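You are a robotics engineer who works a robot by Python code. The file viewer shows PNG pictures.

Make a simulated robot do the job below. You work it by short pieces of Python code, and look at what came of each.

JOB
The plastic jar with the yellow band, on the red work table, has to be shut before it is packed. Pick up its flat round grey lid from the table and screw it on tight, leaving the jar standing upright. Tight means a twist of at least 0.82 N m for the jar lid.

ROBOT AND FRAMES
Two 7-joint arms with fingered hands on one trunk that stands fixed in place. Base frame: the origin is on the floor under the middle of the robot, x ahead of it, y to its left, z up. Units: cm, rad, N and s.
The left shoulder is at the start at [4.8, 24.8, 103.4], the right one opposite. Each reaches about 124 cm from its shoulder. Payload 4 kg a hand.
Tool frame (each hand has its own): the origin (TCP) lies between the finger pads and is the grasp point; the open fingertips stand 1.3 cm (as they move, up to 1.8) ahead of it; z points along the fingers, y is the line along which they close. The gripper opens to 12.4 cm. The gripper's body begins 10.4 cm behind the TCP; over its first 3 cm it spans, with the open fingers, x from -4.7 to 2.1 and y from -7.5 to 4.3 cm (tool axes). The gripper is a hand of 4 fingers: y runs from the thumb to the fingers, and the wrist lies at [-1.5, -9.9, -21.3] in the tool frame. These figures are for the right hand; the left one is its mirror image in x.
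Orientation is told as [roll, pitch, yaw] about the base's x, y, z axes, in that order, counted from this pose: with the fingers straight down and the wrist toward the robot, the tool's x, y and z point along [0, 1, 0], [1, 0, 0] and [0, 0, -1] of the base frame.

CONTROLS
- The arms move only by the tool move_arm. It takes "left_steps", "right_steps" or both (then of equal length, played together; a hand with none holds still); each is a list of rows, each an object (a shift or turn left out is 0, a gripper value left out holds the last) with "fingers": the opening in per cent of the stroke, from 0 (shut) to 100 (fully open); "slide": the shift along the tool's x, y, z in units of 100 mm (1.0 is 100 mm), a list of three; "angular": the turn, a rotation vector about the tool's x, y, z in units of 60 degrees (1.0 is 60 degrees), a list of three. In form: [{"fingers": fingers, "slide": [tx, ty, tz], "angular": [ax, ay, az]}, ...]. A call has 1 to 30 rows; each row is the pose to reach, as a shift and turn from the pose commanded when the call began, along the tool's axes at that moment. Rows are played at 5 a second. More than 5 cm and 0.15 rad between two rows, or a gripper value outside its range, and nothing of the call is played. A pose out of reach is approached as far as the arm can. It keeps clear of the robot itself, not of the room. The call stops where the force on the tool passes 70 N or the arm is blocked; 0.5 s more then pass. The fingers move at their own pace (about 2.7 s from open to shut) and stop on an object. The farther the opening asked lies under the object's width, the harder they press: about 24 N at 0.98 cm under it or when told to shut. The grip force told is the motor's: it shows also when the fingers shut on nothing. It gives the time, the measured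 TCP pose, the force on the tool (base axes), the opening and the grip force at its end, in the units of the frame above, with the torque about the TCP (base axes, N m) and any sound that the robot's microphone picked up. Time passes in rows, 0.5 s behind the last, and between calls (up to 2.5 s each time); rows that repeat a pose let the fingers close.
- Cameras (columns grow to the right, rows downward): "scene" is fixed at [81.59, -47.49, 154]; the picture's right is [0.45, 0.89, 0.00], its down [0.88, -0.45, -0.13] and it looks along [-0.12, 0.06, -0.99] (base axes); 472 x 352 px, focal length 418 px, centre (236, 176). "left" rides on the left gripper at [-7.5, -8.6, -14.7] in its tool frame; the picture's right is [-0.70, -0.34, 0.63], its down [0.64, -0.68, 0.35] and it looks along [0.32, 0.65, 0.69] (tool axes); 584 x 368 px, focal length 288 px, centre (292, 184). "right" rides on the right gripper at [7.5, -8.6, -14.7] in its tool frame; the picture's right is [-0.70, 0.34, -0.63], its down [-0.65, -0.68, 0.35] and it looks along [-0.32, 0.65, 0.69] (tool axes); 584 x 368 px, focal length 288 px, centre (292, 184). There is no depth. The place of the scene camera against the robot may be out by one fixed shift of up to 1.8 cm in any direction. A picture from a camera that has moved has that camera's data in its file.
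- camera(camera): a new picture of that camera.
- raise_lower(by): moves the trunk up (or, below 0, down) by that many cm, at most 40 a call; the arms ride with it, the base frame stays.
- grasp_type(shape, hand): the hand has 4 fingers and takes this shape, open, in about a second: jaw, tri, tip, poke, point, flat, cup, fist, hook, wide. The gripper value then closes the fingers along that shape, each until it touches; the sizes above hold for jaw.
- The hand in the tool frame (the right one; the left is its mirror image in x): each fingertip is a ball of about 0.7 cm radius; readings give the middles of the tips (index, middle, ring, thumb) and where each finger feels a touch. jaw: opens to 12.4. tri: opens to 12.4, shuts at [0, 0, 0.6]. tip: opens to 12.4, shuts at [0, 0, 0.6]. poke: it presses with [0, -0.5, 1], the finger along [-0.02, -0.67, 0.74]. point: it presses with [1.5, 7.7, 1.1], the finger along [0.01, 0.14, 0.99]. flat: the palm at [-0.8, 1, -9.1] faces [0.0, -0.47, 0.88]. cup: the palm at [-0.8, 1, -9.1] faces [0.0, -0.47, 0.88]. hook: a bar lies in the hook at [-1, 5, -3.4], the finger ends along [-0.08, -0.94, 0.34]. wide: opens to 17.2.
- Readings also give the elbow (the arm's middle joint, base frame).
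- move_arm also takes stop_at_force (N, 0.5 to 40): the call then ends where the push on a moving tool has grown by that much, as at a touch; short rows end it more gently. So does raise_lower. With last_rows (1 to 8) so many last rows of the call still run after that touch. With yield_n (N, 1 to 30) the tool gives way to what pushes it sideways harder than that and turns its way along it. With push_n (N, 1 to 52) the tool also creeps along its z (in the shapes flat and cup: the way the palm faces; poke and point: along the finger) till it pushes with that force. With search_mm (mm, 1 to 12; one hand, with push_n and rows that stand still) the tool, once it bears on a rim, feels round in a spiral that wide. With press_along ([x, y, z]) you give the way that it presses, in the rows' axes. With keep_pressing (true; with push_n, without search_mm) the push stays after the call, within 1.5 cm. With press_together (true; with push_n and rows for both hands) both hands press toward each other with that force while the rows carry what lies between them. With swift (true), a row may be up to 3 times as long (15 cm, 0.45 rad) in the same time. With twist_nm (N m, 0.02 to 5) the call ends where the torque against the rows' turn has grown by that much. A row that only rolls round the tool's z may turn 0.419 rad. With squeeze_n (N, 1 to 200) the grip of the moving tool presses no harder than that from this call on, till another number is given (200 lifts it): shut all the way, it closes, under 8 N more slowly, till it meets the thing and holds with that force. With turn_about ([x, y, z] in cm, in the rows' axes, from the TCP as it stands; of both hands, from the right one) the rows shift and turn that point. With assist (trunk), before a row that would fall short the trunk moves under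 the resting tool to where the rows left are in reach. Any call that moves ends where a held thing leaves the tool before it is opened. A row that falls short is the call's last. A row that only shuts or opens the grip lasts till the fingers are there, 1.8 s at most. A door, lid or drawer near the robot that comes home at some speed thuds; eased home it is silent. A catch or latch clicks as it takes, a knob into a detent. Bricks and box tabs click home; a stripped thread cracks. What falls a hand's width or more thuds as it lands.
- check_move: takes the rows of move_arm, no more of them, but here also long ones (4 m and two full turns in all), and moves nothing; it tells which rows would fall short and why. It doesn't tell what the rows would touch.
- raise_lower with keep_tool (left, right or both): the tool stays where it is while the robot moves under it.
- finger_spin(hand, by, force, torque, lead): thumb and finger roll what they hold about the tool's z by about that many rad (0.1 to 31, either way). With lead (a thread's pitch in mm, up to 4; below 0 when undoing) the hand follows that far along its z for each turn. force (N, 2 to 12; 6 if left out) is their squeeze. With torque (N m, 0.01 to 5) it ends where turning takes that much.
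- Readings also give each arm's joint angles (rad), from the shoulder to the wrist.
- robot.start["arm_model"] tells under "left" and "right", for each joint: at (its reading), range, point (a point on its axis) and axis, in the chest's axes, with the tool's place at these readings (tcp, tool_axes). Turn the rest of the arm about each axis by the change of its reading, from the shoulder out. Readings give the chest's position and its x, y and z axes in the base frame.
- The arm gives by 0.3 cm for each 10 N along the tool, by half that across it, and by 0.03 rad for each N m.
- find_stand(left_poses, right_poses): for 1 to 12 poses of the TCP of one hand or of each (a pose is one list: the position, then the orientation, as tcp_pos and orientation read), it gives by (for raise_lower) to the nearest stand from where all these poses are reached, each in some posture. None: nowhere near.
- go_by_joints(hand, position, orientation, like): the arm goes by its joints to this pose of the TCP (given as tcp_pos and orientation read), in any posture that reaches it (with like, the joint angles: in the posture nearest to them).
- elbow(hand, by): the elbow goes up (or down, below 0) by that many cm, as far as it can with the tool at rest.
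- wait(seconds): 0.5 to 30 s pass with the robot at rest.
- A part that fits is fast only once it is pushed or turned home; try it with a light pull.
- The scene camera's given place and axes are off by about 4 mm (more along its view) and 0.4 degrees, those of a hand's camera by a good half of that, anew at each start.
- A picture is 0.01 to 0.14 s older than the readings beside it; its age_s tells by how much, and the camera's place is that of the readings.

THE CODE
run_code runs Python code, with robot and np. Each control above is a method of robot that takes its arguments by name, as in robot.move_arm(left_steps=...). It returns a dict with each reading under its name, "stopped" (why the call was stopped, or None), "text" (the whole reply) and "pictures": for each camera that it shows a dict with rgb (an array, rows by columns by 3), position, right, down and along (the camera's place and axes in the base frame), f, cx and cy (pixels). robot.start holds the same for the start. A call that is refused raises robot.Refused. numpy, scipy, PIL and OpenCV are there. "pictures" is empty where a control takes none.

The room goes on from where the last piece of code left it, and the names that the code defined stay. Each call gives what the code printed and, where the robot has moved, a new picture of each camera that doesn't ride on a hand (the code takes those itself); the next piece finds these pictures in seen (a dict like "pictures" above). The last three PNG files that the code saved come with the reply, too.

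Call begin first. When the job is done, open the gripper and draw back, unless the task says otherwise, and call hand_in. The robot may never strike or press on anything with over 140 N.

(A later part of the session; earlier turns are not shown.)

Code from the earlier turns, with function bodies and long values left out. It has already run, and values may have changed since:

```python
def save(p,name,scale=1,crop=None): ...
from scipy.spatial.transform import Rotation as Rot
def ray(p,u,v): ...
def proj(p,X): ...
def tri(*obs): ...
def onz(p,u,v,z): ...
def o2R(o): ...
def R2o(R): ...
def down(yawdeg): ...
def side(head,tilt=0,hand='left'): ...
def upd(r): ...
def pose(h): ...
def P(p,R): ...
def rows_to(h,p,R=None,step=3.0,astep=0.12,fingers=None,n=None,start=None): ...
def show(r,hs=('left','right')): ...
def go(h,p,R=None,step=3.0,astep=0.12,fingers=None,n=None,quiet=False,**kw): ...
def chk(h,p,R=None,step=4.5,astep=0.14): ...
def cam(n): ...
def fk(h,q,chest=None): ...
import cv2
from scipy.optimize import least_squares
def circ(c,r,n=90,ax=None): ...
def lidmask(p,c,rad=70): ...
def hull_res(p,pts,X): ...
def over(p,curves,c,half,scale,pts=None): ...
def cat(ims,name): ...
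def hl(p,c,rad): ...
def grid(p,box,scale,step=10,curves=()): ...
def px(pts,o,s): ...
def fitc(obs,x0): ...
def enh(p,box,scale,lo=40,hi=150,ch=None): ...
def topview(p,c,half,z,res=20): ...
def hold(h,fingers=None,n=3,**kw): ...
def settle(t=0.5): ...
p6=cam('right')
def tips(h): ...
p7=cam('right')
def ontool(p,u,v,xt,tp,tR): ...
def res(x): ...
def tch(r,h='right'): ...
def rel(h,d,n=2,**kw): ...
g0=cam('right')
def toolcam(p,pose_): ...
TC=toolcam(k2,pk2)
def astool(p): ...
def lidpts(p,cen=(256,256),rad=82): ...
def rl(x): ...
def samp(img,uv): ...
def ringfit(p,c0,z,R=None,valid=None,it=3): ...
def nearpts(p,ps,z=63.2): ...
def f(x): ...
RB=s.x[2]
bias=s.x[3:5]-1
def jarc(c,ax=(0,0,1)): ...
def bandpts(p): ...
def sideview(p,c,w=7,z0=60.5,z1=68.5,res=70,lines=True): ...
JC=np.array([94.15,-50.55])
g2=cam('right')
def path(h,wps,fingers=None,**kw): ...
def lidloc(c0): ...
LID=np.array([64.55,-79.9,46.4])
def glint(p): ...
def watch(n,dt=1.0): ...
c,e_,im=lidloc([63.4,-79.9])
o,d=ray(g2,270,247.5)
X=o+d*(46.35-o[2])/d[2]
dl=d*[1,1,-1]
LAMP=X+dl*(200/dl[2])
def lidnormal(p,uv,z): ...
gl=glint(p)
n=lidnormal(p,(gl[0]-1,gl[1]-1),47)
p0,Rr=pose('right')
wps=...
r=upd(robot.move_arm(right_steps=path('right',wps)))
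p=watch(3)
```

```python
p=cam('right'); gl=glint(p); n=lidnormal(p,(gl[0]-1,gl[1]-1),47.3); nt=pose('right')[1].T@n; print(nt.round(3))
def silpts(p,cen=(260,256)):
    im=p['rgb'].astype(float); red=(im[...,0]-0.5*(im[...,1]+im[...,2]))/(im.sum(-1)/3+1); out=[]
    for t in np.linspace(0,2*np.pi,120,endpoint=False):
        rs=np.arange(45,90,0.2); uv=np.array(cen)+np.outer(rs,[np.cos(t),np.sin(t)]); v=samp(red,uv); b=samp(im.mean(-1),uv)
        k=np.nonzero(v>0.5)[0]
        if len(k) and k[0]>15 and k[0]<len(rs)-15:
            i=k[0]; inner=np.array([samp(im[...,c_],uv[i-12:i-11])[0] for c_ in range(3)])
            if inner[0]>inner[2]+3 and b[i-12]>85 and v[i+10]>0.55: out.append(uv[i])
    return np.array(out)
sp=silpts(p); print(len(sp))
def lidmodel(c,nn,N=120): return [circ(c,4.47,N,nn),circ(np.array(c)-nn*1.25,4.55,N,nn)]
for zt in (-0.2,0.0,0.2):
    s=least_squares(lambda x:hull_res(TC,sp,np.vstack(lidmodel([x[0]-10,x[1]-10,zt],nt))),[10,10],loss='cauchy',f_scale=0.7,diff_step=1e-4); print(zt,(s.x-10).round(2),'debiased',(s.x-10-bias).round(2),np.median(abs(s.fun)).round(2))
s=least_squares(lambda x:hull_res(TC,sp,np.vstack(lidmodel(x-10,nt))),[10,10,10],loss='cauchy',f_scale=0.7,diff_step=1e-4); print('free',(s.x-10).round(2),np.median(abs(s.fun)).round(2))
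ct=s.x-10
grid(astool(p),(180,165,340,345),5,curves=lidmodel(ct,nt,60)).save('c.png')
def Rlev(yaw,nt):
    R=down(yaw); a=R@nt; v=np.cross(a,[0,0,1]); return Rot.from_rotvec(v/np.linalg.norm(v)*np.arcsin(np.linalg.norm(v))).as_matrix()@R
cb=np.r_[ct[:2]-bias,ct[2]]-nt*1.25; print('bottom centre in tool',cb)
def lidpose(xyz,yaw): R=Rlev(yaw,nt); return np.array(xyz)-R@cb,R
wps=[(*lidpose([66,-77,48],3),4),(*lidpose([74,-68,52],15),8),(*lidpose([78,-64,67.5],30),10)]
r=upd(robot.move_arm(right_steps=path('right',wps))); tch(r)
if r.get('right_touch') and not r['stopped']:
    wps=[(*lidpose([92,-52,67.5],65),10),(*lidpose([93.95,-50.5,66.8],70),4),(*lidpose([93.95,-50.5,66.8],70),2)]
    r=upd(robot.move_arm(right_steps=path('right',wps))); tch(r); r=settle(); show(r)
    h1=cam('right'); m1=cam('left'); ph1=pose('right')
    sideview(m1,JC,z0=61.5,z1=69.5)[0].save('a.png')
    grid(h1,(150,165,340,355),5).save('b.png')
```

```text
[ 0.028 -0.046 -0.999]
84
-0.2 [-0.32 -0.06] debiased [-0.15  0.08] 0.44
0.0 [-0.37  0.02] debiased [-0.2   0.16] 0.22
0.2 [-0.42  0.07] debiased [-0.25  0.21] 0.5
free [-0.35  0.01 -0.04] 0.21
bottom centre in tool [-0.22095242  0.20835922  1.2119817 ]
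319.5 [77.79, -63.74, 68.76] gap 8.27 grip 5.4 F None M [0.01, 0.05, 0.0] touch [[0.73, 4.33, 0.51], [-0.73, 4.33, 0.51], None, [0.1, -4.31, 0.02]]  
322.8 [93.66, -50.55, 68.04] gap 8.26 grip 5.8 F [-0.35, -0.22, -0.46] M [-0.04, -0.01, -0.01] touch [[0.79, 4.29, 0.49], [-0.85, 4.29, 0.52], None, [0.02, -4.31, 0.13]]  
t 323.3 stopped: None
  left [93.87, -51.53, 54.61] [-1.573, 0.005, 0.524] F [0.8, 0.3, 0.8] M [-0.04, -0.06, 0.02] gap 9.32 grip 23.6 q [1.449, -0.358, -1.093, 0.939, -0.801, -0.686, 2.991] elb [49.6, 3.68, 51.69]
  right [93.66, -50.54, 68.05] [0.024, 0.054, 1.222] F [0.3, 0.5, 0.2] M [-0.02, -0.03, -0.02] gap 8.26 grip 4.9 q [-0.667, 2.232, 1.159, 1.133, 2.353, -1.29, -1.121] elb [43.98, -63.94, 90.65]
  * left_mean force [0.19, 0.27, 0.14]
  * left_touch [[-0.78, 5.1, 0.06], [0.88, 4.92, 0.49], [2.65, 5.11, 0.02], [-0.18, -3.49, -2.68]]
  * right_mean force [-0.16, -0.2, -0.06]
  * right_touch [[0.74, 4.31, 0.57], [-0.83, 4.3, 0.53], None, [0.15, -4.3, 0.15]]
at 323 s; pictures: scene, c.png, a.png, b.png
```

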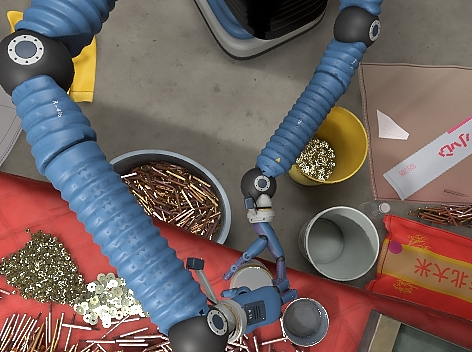

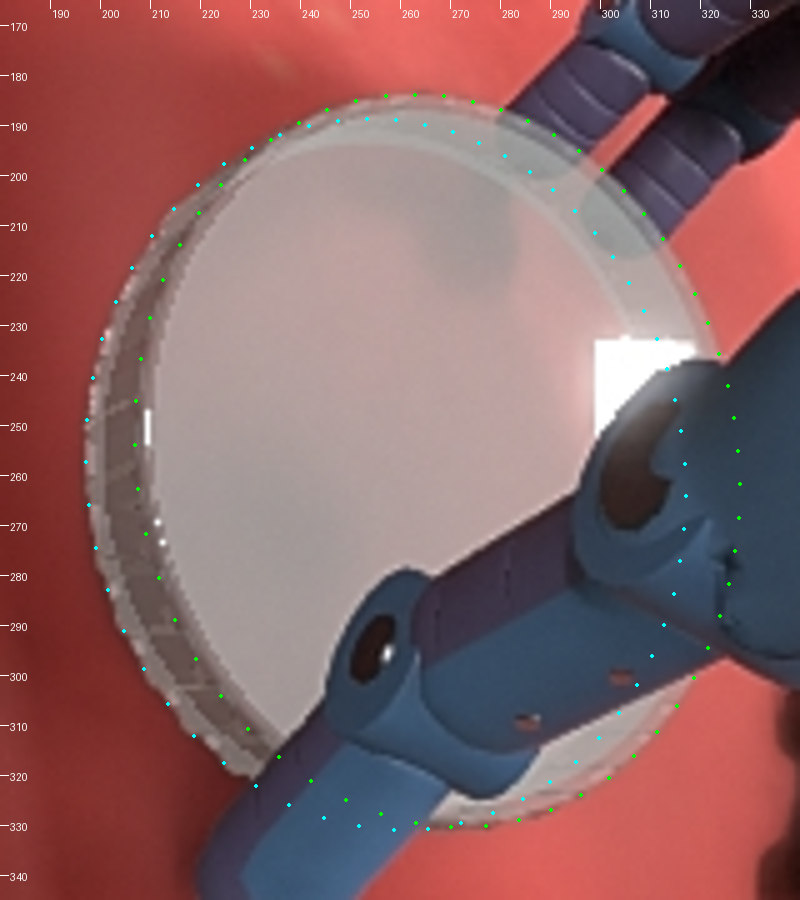

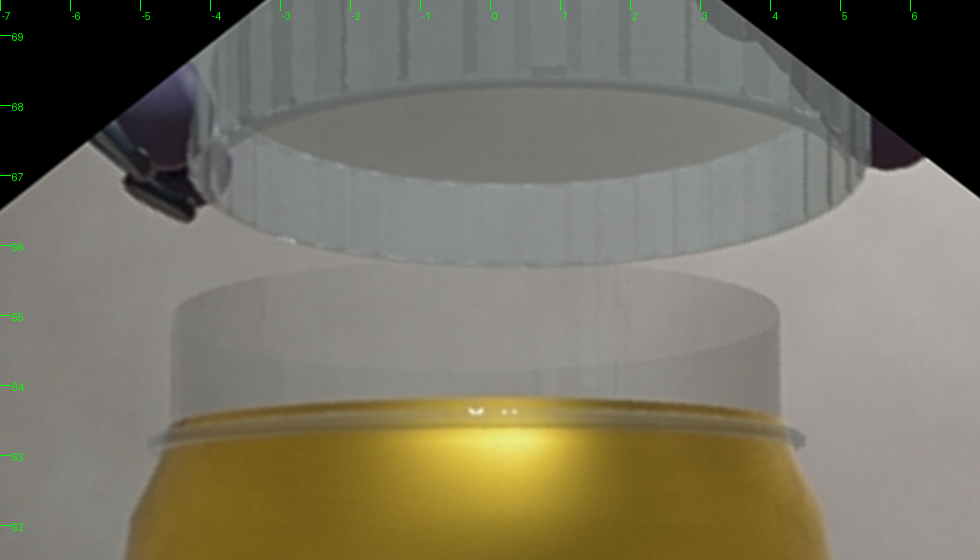

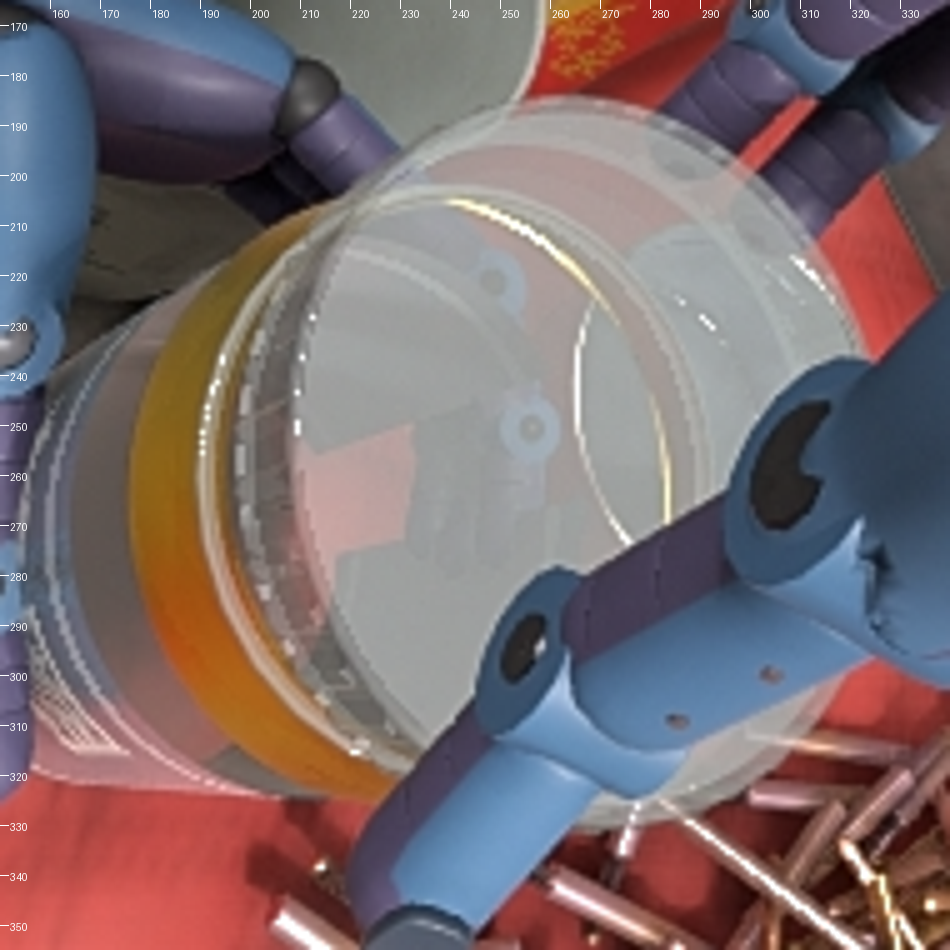

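```python
def beadc(p,c0,z=63.2,lim=0.9,w0=0.5):
    im=p['rgb'].astype(float); sat=(im.max(-1)-im.min(-1))/(im.max(-1)+1); c=np.array(c0[:2],float)
    for it in range(3):
        az=np.arctan2(*(p['position'][:2]-c)[::-1]); pts=[]
        for t in az+np.linspace(-lim,lim,40):
            ds=np.linspace(w0,-w0,81); X=np.c_[c+np.outer(RB+ds,[np.cos(t),np.sin(t)]),np.full(81,z)]; v=samp(sat,proj(p,X))
            k=np.nonzero(v<0.5)[0]
            if len(k) and k[0]>3 and v[:k[0]].max()>0.7: pts.append(X[k[0],:2])
        pts=np.array(pts); s=least_squares(lambda x:np.linalg.norm(pts-x,axis=1)-(RB+0.13),c,loss='cauchy',f_scale=0.04); c=s.x
    return c,pts,np.median(abs(s.fun))
def offs(p,ps,c0):
    c,pts,e_=beadc(p,c0); lb=ps[0]+ps[1]@(ct-nt*1.25)
    az=p['position'][:2]-c; az/=np.linalg.norm(az); lat=np.array([-az[1],az[0]])
    print('bead',c.round(2),len(pts),round(e_,3),'lid',lb.round(2),'need',(c-lb[:2]).round(2),'lat',lat.round(2),round((c-lb[:2])@lat,2),'rad',round((c-lb[:2])@az,2))
    return c,lb,lat,pts
c,lb,lat,pts=offs(h1,ph1,[94.3,-50.1])
eL=sideview(m1,JC)[1]; print('along left-view axis',(c-lb[:2])@eL)
d=np.linalg.solve(np.array([eL,lat]),[-0.72,(c-lb[:2])@lat]); print('combined',d.round(2))
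d=(d+(c-lb[:2]))/2
r=rel('right',[d[0],d[1],-1.6],n=5); r=settle(); tch(r)
h2=cam('right'); m2=cam('left'); ph2=pose('right')
c,lb,lat,pts=offs(h2,ph2,c)
sideview(m2,JC,z0=61.5,z1=69.5)[0].save('a.png')
grid(h2,(165,170,340,345),5,curves=[np.c_[pts,np.full(len(pts),63.2)],circ([*c,63.2],RB+0.13,60),circ(lb,4.55,60)]).save('b.png')
```

```text
bead [ 94.51 -50.29] 34 0.008 lid [ 94.   -50.66  66.83] need [0.51 0.37] lat [ 0.45 -0.89] -0.1 rad -0.62
along left-view axis -0.5580164793032251
combined [0.69 0.46]
325.1 [94.28, -50.11, 66.31] gap 8.26 grip 5.5 F [-0.21, -0.24, -0.18] M [0.0, 0.02, -0.02] touch [[0.75, 4.31, 0.52], [-0.71, 4.35, 0.46], None, [0.11, -4.25, 0.12]]  
bead [ 94.37 -50.3 ] 32 0.018 lid [ 94.62 -50.23  65.09] need [-0.25 -0.07] lat [ 0.44 -0.9 ] -0.05 rad 0.25
at 325 s; pictures: scene, a.png, b.png
```

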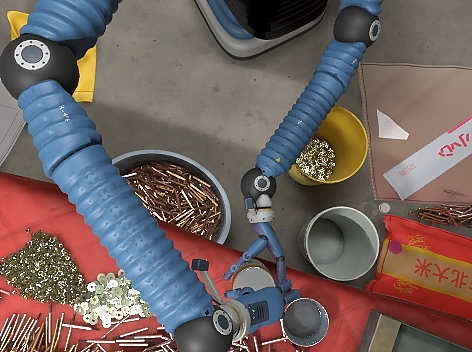

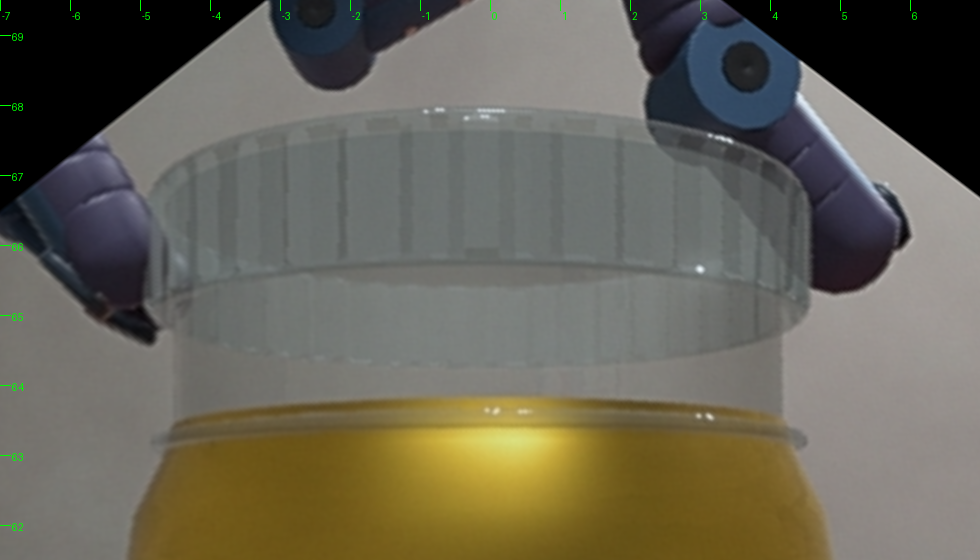

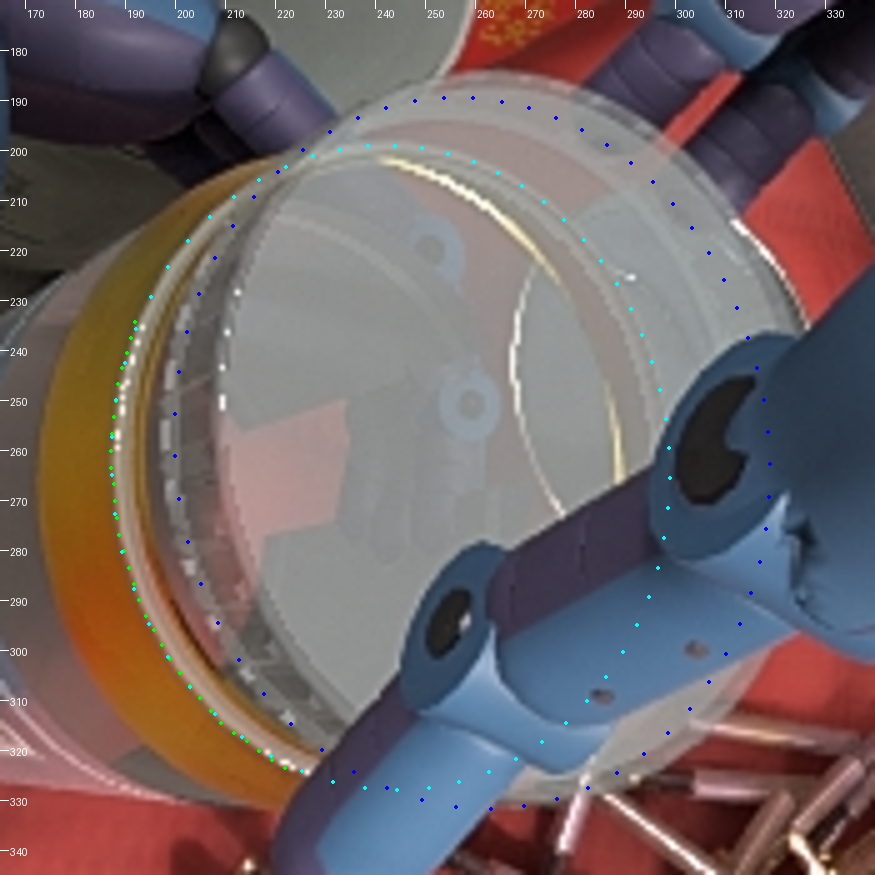

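```python
r=rel('right',[0,0,-0.9],n=12,stop_at_force=2.0); tch(r); r=settle(); tch(r); tch(r,'left')
h3=cam('right'); m3=cam('left')
sideview(m3,JC,z0=61.5,z1=69.5)[0].save('a.png')
grid(h3,(165,170,340,345),5).save('b.png')
```

```text
328.0 [94.43, -50.11, 65.45] gap 8.26 grip 5.4 F None M [-0.01, 0.02, -0.01] touch [[0.77, 4.34, 0.49], [-0.66, 4.26, 0.48], None, [0.06, -4.27, 0.09]]  
328.5 [94.43, -50.11, 65.45] gap 8.26 grip 6.0 F [0.03, -0.46, -0.04] M [0.0, 0.01, -0.02] touch [[0.89, 4.3, 0.58], [-0.66, 4.33, 0.49], None, [0.02, -4.35, 0.07]]  
328.5 [93.86, -51.53, 54.6] gap 9.33 grip 23.4 F [-0.1, 0.08, 0.06] M [-0.03, -0.03, -0.02] touch [[-0.85, 5.16, 0.15], [0.94, 4.92, 0.46], [2.52, 5.1, -0.04], [-0.25, -3.52, -2.55]]
at 328 s; pictures: scene, a.png, b.png
```

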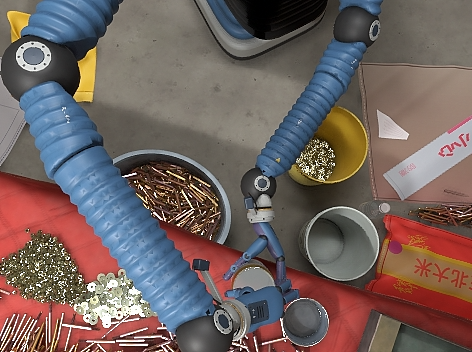

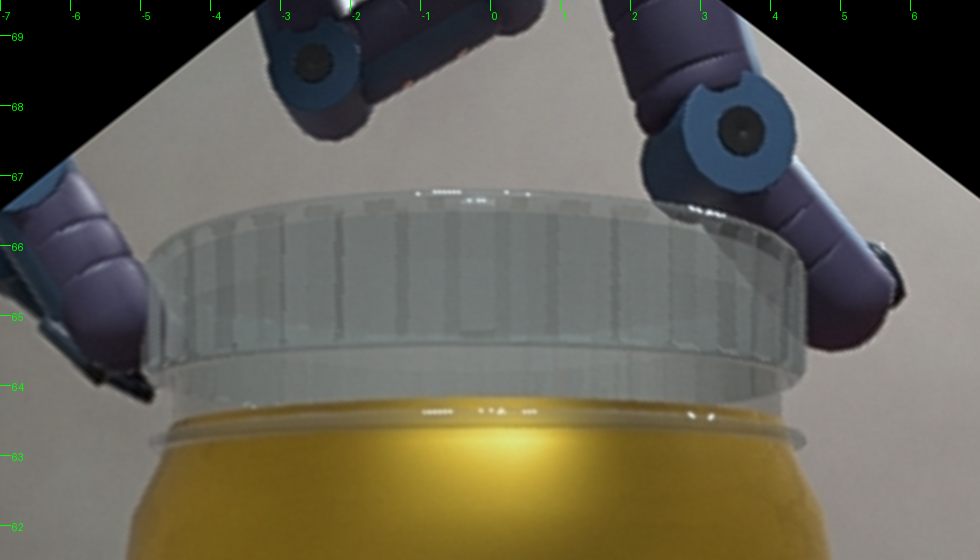

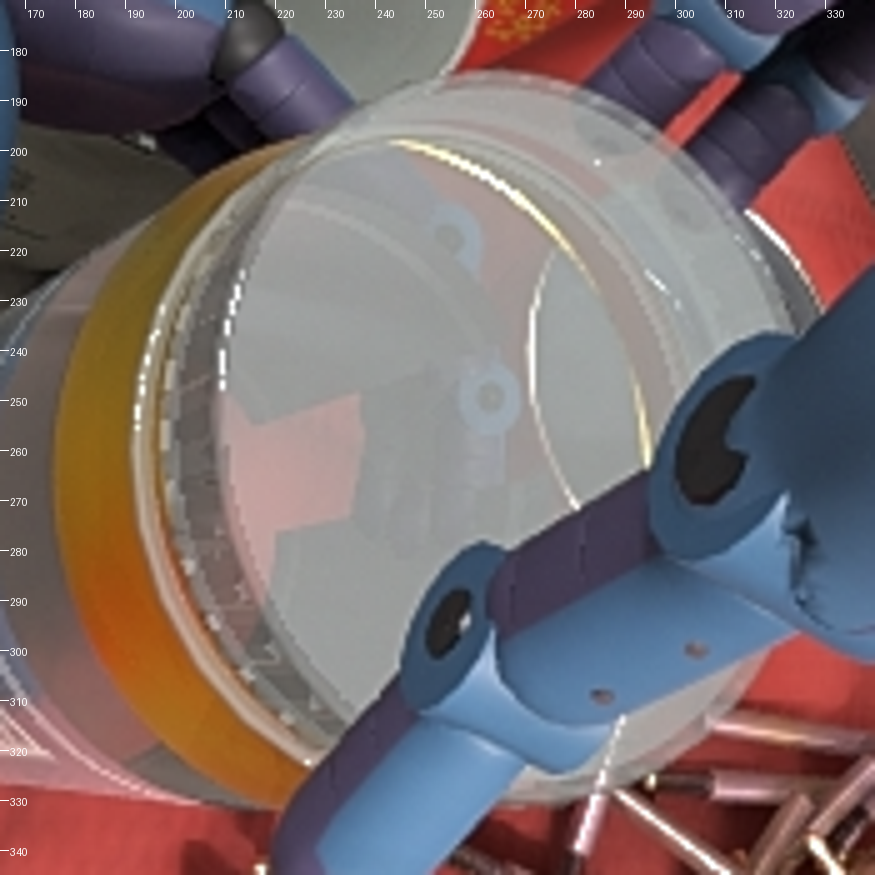

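```python
r=rel('right',[0,0,-0.9],n=14,stop_at_force=2.0); tch(r); print(r['text'].split('\n')[-3:]); r=settle(); tch(r); tch(r,'left')
h4=cam('right'); m4=cam('left')
sideview(m4,JC,z0=61.5,z1=69.5)[0].save('a.png')
grid(h4,(165,170,340,345),5).save('b.png')
```

```text
329.9 [94.39, -50.05, 65.28] gap 8.26 grip 4.9 F None M [-0.06, 0.02, -0.02] touch [[0.76, 4.26, 0.54], [-0.68, 4.28, 0.47], None, [0.03, -4.31, 0.11]]  stopped in row 4 (right hand): the force on the tool changed by as much as was asked; the commanded pose now lies on the row's line, as far along as the tool got
['chest position: [8.36, -0.46, 81.4]', 'chest axes: [[0.8553, 0.0029, -0.5181], [0.0, 1.0, 0.0056], [0.5181, -0.0048, 0.8553]]', "stopped in row 4 (right hand): the force on the tool changed by as much as was asked; the commanded pose now lies on the row's line, as far along as the tool got"]
330.4 [94.39, -50.05, 65.28] gap 8.26 grip 4.3 F [-0.49, -0.08, 2.45] M [-0.08, 0.02, -0.02] touch [[0.77, 4.31, 0.5], [-0.73, 4.27, 0.47], None, [0.03, -4.33, 0.1]]  
330.4 [93.85, -51.53, 54.6] gap 9.33 grip 23.8 F [0.33, 0.15, 0.06] M [0.0, -0.04, 0.01] touch [[-0.78, 5.1, 0.11], [0.86, 4.91, 0.52], [2.45, 5.1, -0.13], [-0.2, -3.53, -2.67]]
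at 330 s; pictures: scene, a.png, b.png
```

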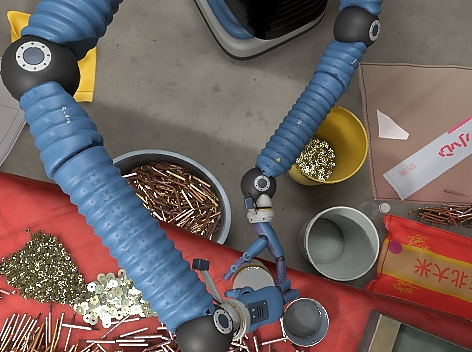

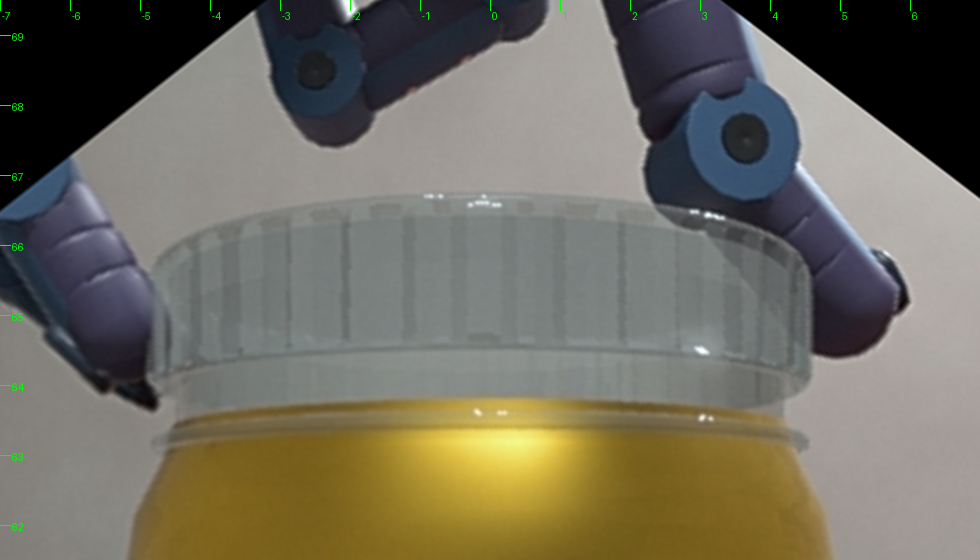

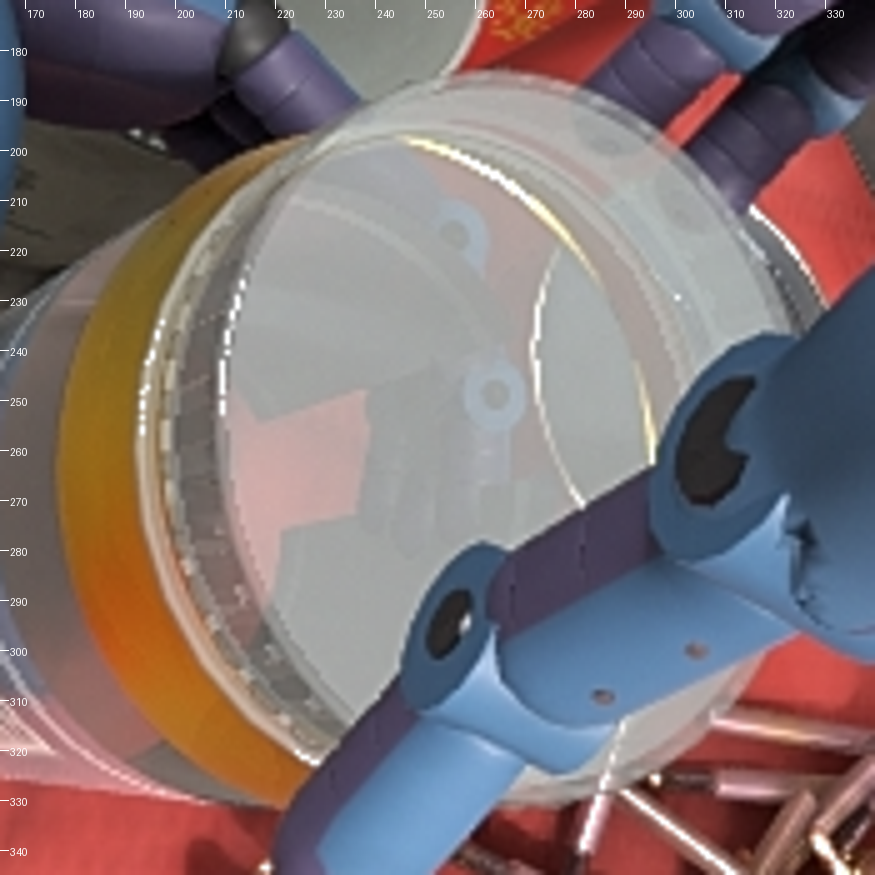

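```python
def turn(deg,dz=0.0,dxy=(0,0),per=5.0,cen=None,**kw):
    p0,Rr=pose('right'); n=int(np.ceil(abs(deg)/per)); wps=[]; c=p0 if cen is None else np.array([cen[0],cen[1],p0[2]])
    for i in range(1,n+1):
        Rz=Rot.from_euler('z',-deg*i/n,degrees=True).as_matrix()
        wps.append((c+Rz@(p0-c)+np.array([dxy[0],dxy[1],dz])*i/n,Rz@Rr,1))
    return upd(robot.move_arm(right_steps=path('right',wps),**kw))
def st(r,tag=''):
    print(tag,r['clock'],r['right_tcp_pos'],'yaw',round(np.degrees(r['right_orientation'][2]),1),'gap',r['right_finger_gap'],'grip',r['right_gripper_force'],'F',r.get('right_mean force',r['right_wrist_force']),'M',r['right_moment'],'| L F',r.get('left_mean force'),'M',r['left_moment'],r.get('heard',''),r['stopped'] or '')
ims=[]
for i in range(3):
    r=turn(20,dz=-0.02,per=4,twist_nm=0.2); st(r,'move'); stp=r['stopped']; r=settle(); st(r,'rest'); print('   ',r.get('right_touch'))
    ims.append(sideview(cam('left'),JC,z0=58,z1=68.5,res=45)[0])
    if stp: break
cat(ims,'a.png')
```

```text
move 331.8 [94.29, -50.14, 65.29] yaw 50.3 gap 8.24 grip 4.3 F [-1.6, -0.8, 1.1] M [-0.11, 0.08, 0.11] | L F None M [-0.01, -0.08, -0.12]  
rest 332.3 [94.3, -50.14, 65.29] yaw 50.4 gap 8.24 grip 4.4 F [-0.58, -0.51, 1.22] M [-0.07, 0.07, 0.07] | L F [0.62, 0.72, -0.04] M [0.0, -0.06, -0.09]  
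    [[0.81, 4.22, 0.58], [-0.7, 4.25, 0.53], None, [-0.01, -4.38, 0.13]]
move 333.7 [94.34, -50.11, 65.29] yaw 30.4 gap 8.22 grip 4.5 F [-0.4, -1.1, 2.0] M [-0.09, 0.22, 0.1] | L F None M [-0.02, -0.08, -0.12]  
rest 334.2 [94.25, -50.07, 65.38] yaw 30.4 gap 8.19 grip 3.6 F [-1.35, -0.93, 1.55] M [-0.09, 0.14, 0.06] | L F [0.68, 1.35, -0.03] M [-0.01, -0.05, -0.06]  
    [[0.75, 4.16, 0.45], [-0.84, 4.28, 0.48], None, [0.13, -4.4, 0.09]]
move 335.6 [94.25, -50.18, 65.37] yaw 10.1 gap 8.26 grip 4.1 F [-1.5, 0.3, 1.3] M [-0.02, 0.19, 0.11] | L F None M [0.01, -0.11, -0.11]  
rest 336.1 [94.26, -50.17, 65.37] yaw 10.2 gap 8.18 grip 4.0 F [-1.06, 0.28, 1.76] M [-0.03, 0.17, 0.1] | L F [0.16, 0.37, -0.31] M [-0.03, -0.09, -0.08]  
    [[0.79, 4.24, 0.52], [-0.75, 4.19, 0.52], None, [0.08, -4.38, 0.1]]
at 336 s; pictures: scene, a.png
```

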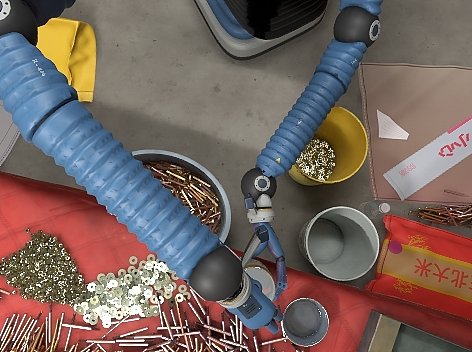

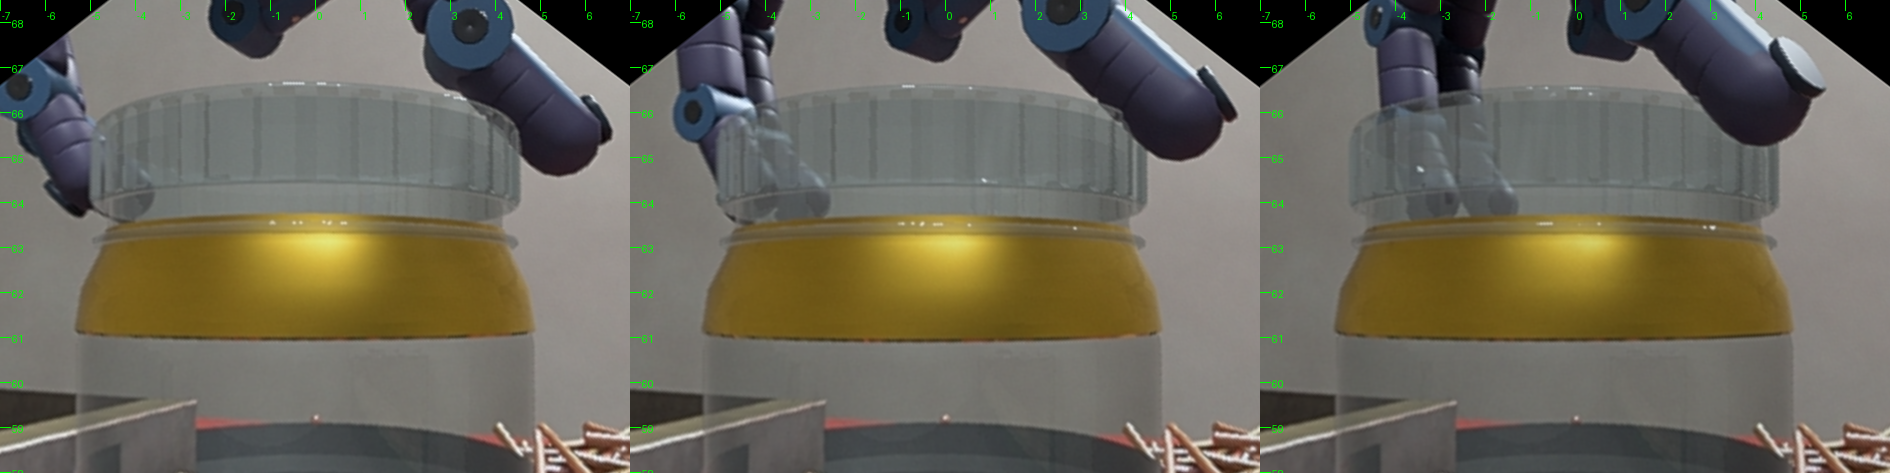

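```python
ims=[]
for i in range(3):
    r=turn(34,dz=-0.05,per=4,twist_nm=0.2); st(r,'move'); stp=r['stopped']; r=settle(); st(r,'rest'); print('   ',r.get('right_touch'))
    ims.append(sideview(cam('left'),JC,z0=58,z1=68.5,res=45)[0])
    if stp: break
cat(ims,'a.png'); grid(cam('right'),(165,170,340,345),5).save('b.png')
```

```text
move 338.3 [94.24, -50.13, 65.38] yaw -23.8 gap 8.2 grip 4.0 F [-1.8, 0.6, 1.7] M [0.08, 0.16, 0.11] | L F None M [0.02, -0.14, -0.12]  
rest 338.8 [94.23, -50.13, 65.38] yaw -23.8 gap 8.2 grip 3.4 F [-1.08, -0.39, 1.71] M [0.05, 0.17, 0.06] | L F [1.8, 0.05, 0.32] M [0.02, -0.08, -0.09]  
    [[0.82, 4.17, 0.57], [-0.79, 4.24, 0.51], None, [0.14, -4.53, 0.24]]
move 341.1 [94.29, -50.1, 65.3] yaw -57.8 gap 8.26 grip 4.7 F [-1.2, -1.1, 2.7] M [0.02, 0.02, 0.13] | L F None M [0.01, 0.07, -0.15]  
rest 341.6 [94.27, -50.08, 65.32] yaw -57.8 gap 8.19 grip 3.9 F [-1.68, -0.34, 3.57] M [0.09, 0.05, 0.1] | L F [1.4, -0.13, 1.76] M [-0.02, 0.05, -0.09]  
    [[0.82, 4.21, 0.5], [-0.8, 4.26, 0.5], None, [-0.02, -4.39, 0.17]]
move 343.9 [94.1, -50.06, 65.29] yaw -91.9 gap 8.22 grip 3.9 F [-2.3, -1.7, 3.7] M [0.05, -0.02, 0.11] | L F None M [-0.02, 0.06, -0.14]  
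rest 344.4 [94.1, -50.05, 65.32] yaw -91.9 gap 8.13 grip 4.3 F [-1.85, -0.72, 3.15] M [0.05, -0.03, 0.09] | L F [1.66, 0.46, 0.94] M [-0.01, 0.05, -0.13]  
    [[0.76, 4.19, 0.54], [-0.84, 4.22, 0.47], None, [0.14, -4.41, 0.34]]
at 344 s; pictures: scene, a.png, b.png
```

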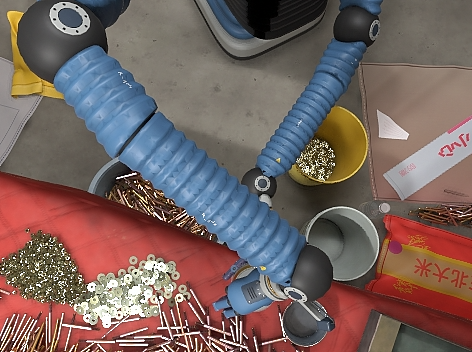

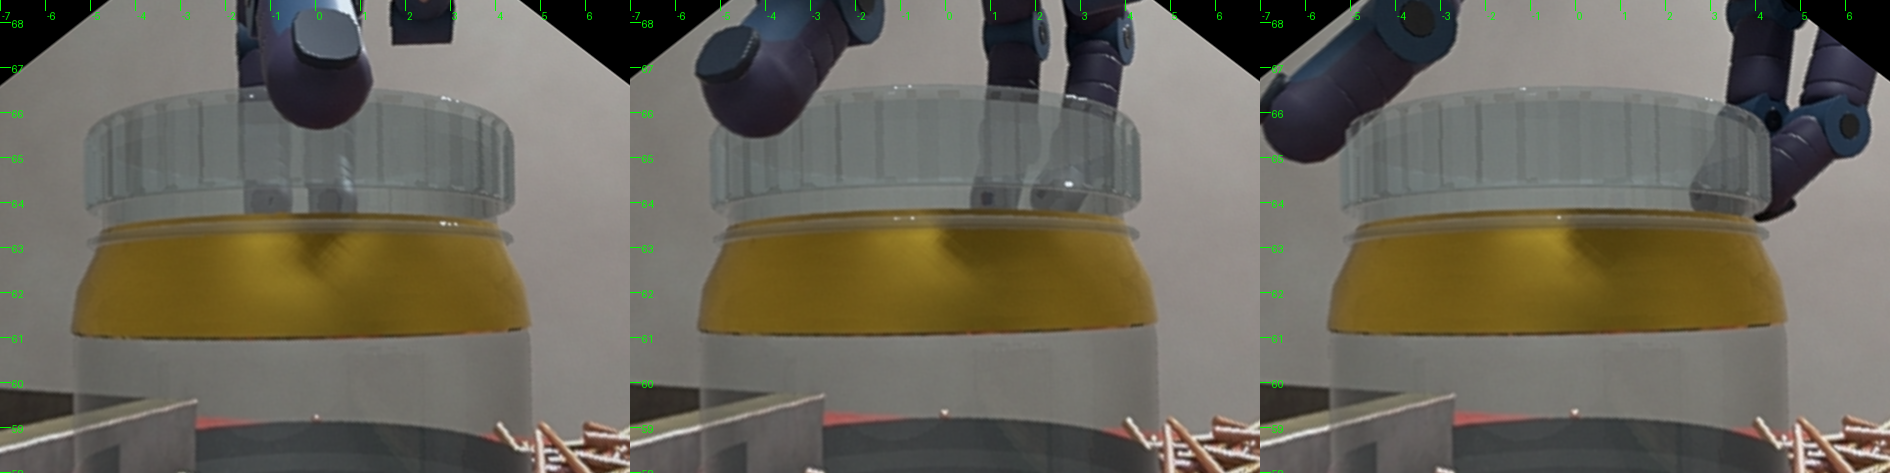

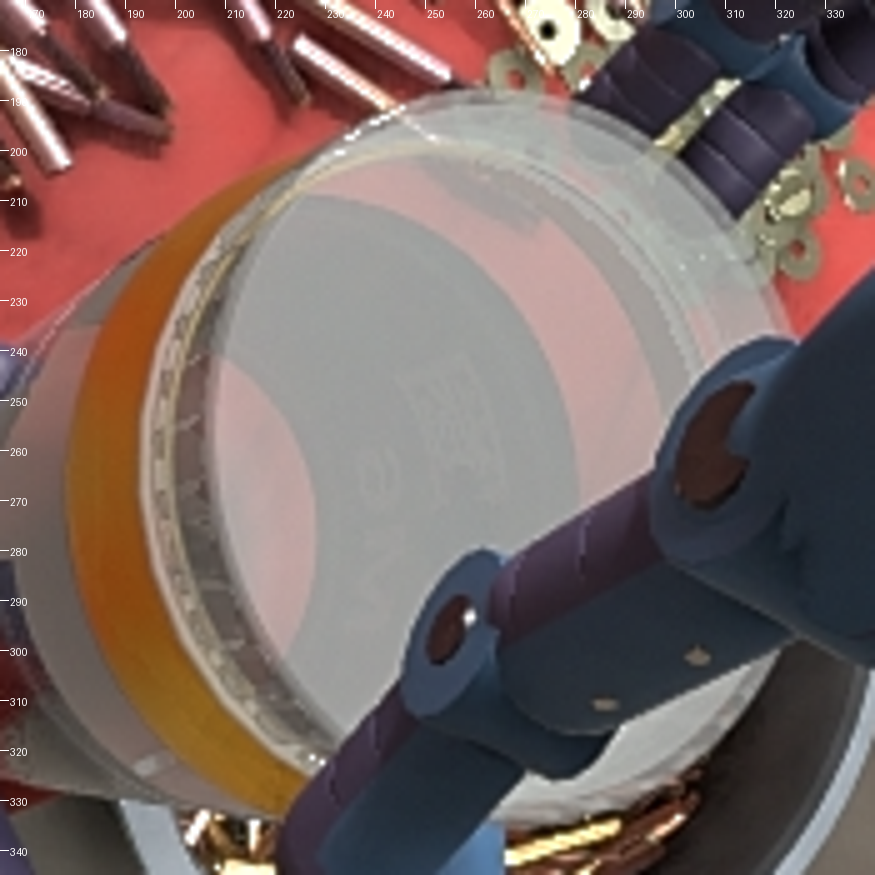

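```python
def Rgrip(yaw,alpha):
    return Rot.from_euler('z',yaw,degrees=True).as_matrix()@o2R([0,-np.radians(alpha),0])
def gp(C,yaw,alpha=5): R=Rgrip(yaw,alpha); return np.array(C)-R@np.array([0,0.3,0.12]),R
r=hold('right',92,7); r=settle(); st(r,'open')
mA=cam('left'); hA=cam('right'); print(beadc(hA,[94.1,-50.1])[0]-pose('right')[1][:2,:2]@bias)
C=np.array([94.15,-50.15,64.45])
p0,Rr=pose('right')
wps=[(p0+[0,0,1.5],Rr,2)]+[(*gp(C+[0,0,2.3],y),6) for y in (-50,-8,34,75)]
r=upd(robot.move_arm(right_steps=path('right',wps))); r=settle(); st(r,'back')
r=go('right',*gp(C,75),step=0.4,stop_at_force=3,quiet=True); r=settle(); st(r,'down')
hB=cam('right'); print(beadc(hB,[94.1,-50.1])[0]-pose('right')[1][:2,:2]@bias)
cat([sideview(mA,JC,z0=58,z1=68.5,res=60)[0],sideview(cam('left'),JC,z0=58,z1=68.5,res=60)[0]],'a.png'); grid(hB,(165,160,350,345),5).save('b.png')
```

```text
open 348.1 [94.29, -50.07, 65.06] yaw -91.8 gap 11.19 grip 0.0 F [0.03, -0.22, 0.07] M [0.04, -0.01, 0.03] | L F [0.24, 0.08, 0.11] M [-0.02, -0.07, 0.03]  
[ 94.09589329 -50.0968001 ]
back 354.2 [93.9, -50.43, 66.94] yaw 75.1 gap 11.19 grip 0.0 F [0.21, -0.06, -0.03] M [0.0, 0.01, -0.02] | L F [-0.21, 0.11, 0.61] M [0.02, -0.06, 0.0]  
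down 356.5 [94.12, -50.52, 64.48] yaw 74.9 gap 11.19 grip 0.1 F [0.37, 0.15, -0.24] M [0.05, -0.01, 0.01] | L F [-0.48, -0.08, -0.15] M [-0.02, 0.0, 0.01]  
[ 94.1285712  -50.13302812]
at 357 s; pictures: scene, a.png, b.png
```

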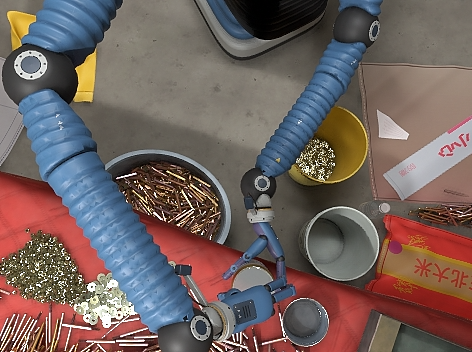

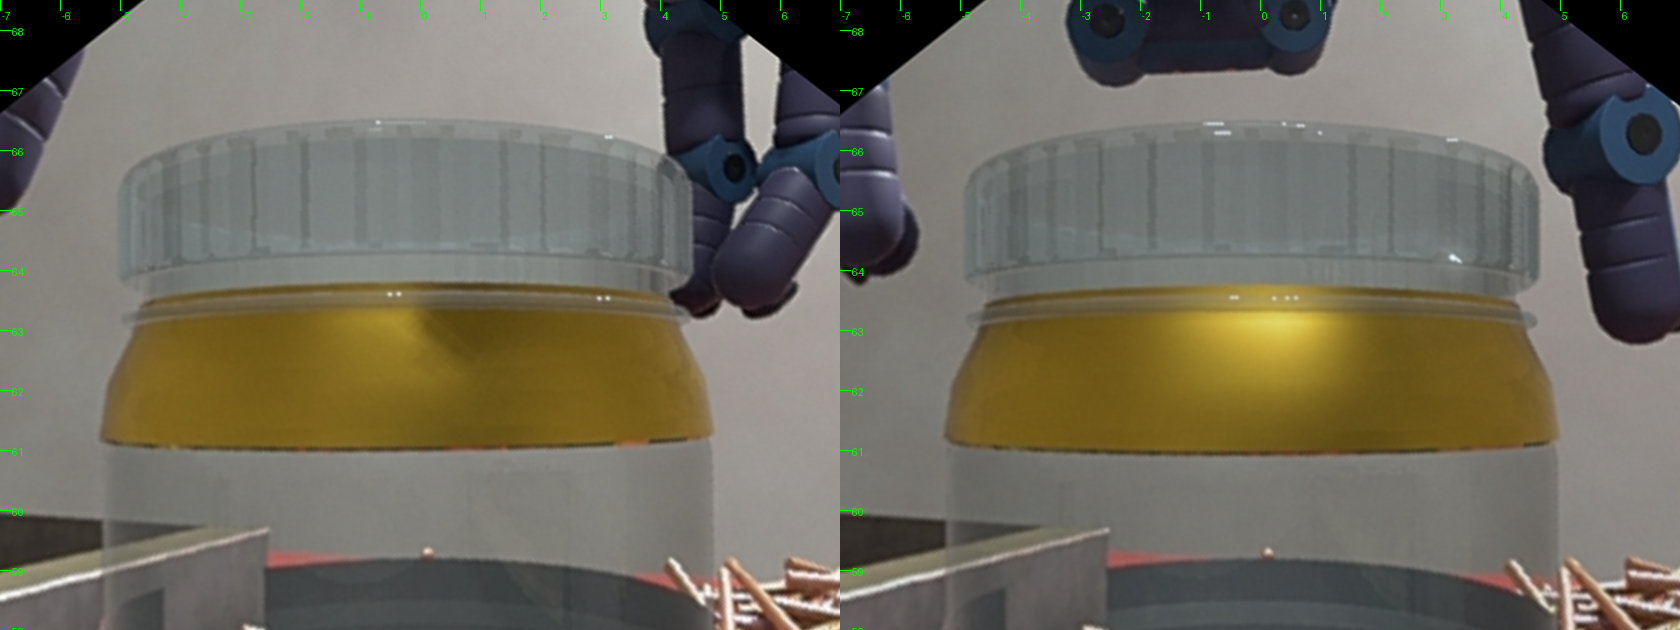

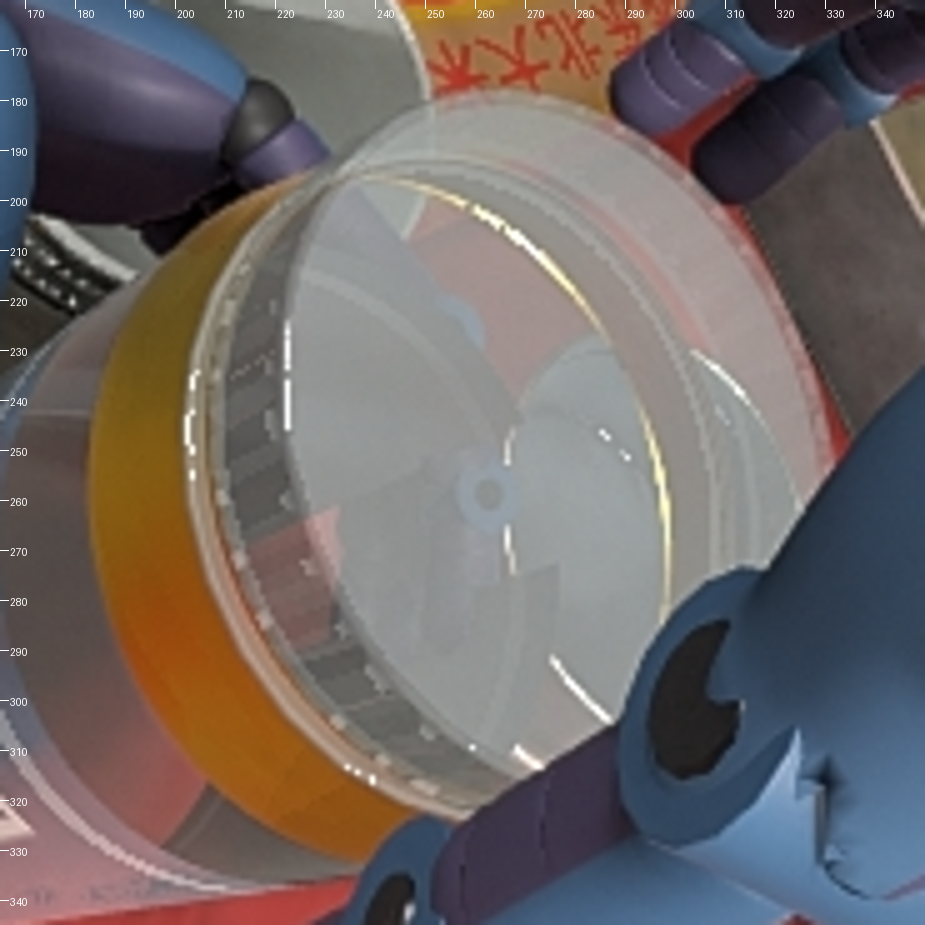

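```python
r=hold('right',66,10,squeeze_n=12); st(r,'grip'); print(r['right_touch'] if 'right_touch' in r else None,r['right_fingertips'])
r=settle(); st(r); print(r.get('right_touch'))
sideview(cam('left'),JC,z0=60,z1=69,res=70)[0].save('a.png')
```

```text
grip 359.7 [94.18, -50.6, 64.68] yaw 75.0 gap 8.7 grip 12.0 F [-0.01, -0.63, 2.54] M [-0.49, 0.17, -0.04] | L F [-0.42, -0.39, 0.67] M [0.05, -0.08, -0.09]  
[[0.96, 4.8, 0.33], [-0.82, 4.83, 0.47], None, [0.21, -3.76, -0.99]] [[0.92, 5.35, 0.54], [-0.78, 5.15, 0.54], [-2.41, -0.64, -7.96], [-0.08, -5.46, 0.16]]
 360.2 [94.18, -50.6, 64.68] yaw 75.0 gap 8.7 grip 12.2 F [-0.71, -1.77, 3.87] M [-0.51, 0.13, 0.01] | L F [0.21, -0.29, 0.7] M [0.0, -0.14, -0.03]  
[[1.02, 4.73, 0.43], [-0.84, 4.82, 0.44], None, [0.23, -3.82, -0.89]]
at 360 s; pictures: scene, a.png
```

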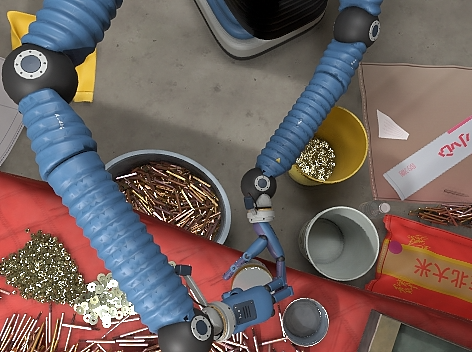

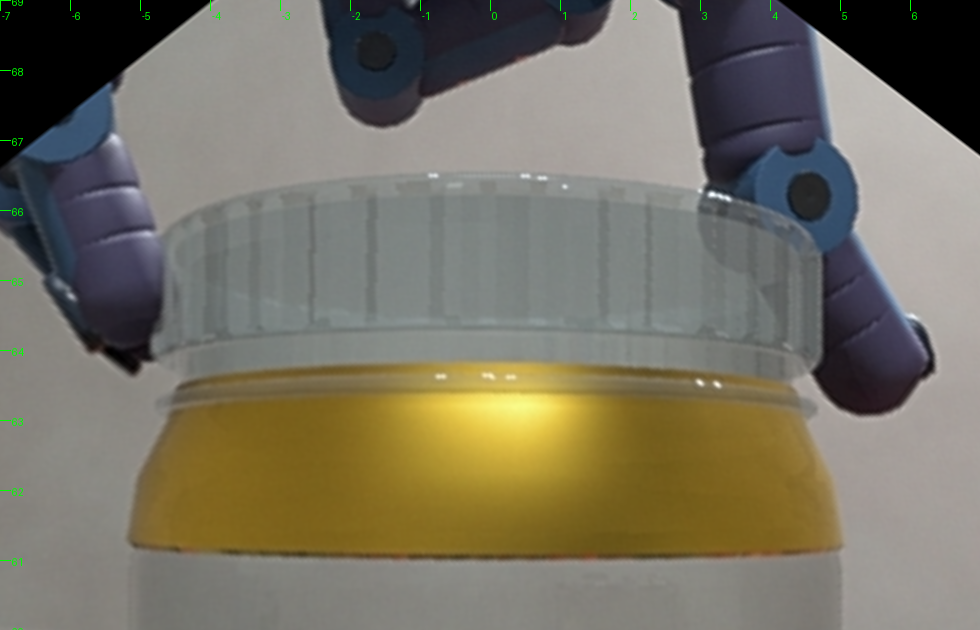

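```python
def relax(k=0.045,kf=0.02,fz=3.0):
    r=settle(); M=np.array(r['right_moment']);M[2]=0; F=np.array(r['right_mean force'])-[0,0,fz]; p0,Rr=pose('right')
    return go('right',p0+F*kf,Rot.from_rotvec(M*k).as_matrix()@Rr,n=2,quiet=True)
for i in range(2): relax(); r=settle(); st(r,'relax'); print('   ',r.get('right_touch'))
def axis_xy():
    p0,Rr=pose('right'); return (p0+Rr@np.array([0.05,0.45,0.1]))[:2]
print(axis_xy())
ims=[]
for i in range(4):
    r=turn(40,dz=-0.045,per=4,cen=axis_xy(),twist_nm=0.25); st(r,'move'); stp=r['stopped']; r=settle(); st(r,'rest'); print('   ',r.get('right_touch'))
    ims.append(sideview(cam('left'),JC,z0=60,z1=68.5,res=55)[0])
    if stp: break
cat(ims[:2],'a.png')
if len(ims)>2: cat(ims[2:],'b.png')
```

```text
relax 361.9 [94.15, -50.68, 64.68] yaw 75.1 gap 8.73 grip 11.9 F [0.45, -1.8, 3.49] M [-0.24, 0.06, 0.05] | L F [0.03, 0.81, -0.47] M [0.05, -0.15, 0.0]  
    [[0.99, 4.82, 0.45], [-0.83, 4.8, 0.58], None, [0.25, -3.83, -0.81]]
relax 363.4 [94.19, -50.71, 64.68] yaw 75.1 gap 8.73 grip 12.1 F [-0.8, -0.82, 5.64] M [-0.15, 0.05, 0.02] | L F [0.58, 1.1, 0.43] M [0.03, -0.12, -0.02]  
    [[1.01, 4.89, 0.39], [-0.79, 4.78, 0.57], None, [0.2, -3.86, -0.79]]
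[ 94.2589263 -50.2578164]
move 365.9 [93.94, -50.47, 64.74] yaw 35.1 gap 8.7 grip 12.0 F [-5.8, -2.1, 4.7] M [-0.33, 0.5, 0.11] | L F None M [-0.01, -0.02, -0.14]  
rest 366.4 [93.94, -50.49, 64.74] yaw 35.1 gap 8.7 grip 12.0 F [-4.2, -1.79, 5.16] M [-0.26, 0.39, 0.1] | L F [3.65, 2.42, 0.17] M [0.01, -0.08, -0.12]  
    [[0.92, 4.88, 0.37], [-0.93, 4.83, 0.38], None, [0.24, -3.78, -0.81]]
move 368.8 [93.75, -50.11, 64.64] yaw -4.9 gap 8.67 grip 11.4 F [-5.4, 0.1, 6.2] M [0.04, 0.43, 0.12] | L F None M [-0.01, -0.11, -0.15]  
rest 369.3 [93.76, -50.09, 64.65] yaw -4.9 gap 8.67 grip 11.8 F [-4.58, 0.23, 5.79] M [0.04, 0.41, 0.11] | L F [4.38, 0.83, -0.16] M [0.03, -0.17, -0.09]  
    [[0.85, 4.85, 0.43], [-0.85, 4.75, 0.43], None, [0.24, -3.83, -0.76]]
move 370.5 [93.58, -50.07, 64.64] yaw -16.3 gap 8.64 grip 12.1 F [-2.7, -0.9, 3.8] M [0.08, 0.3, 0.2] | L F None M [0.02, -0.13, -0.22]  stopped in row 5 (right hand): the torque grew by the amount asked; the commanded pose is now the measured one
rest 371.1 [93.58, -50.06, 64.65] yaw -16.3 gap 8.65 grip 11.3 F [-1.87, -0.21, 3.0] M [0.08, 0.25, 0.14] | L F [1.57, 0.97, 0.45] M [0.0, -0.13, -0.15]  
    [[0.89, 4.84, 0.37], [-0.94, 4.75, 0.37], None, [0.1, -3.76, -0.57]]
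at 371 s; pictures: scene, a.png, b.png
```

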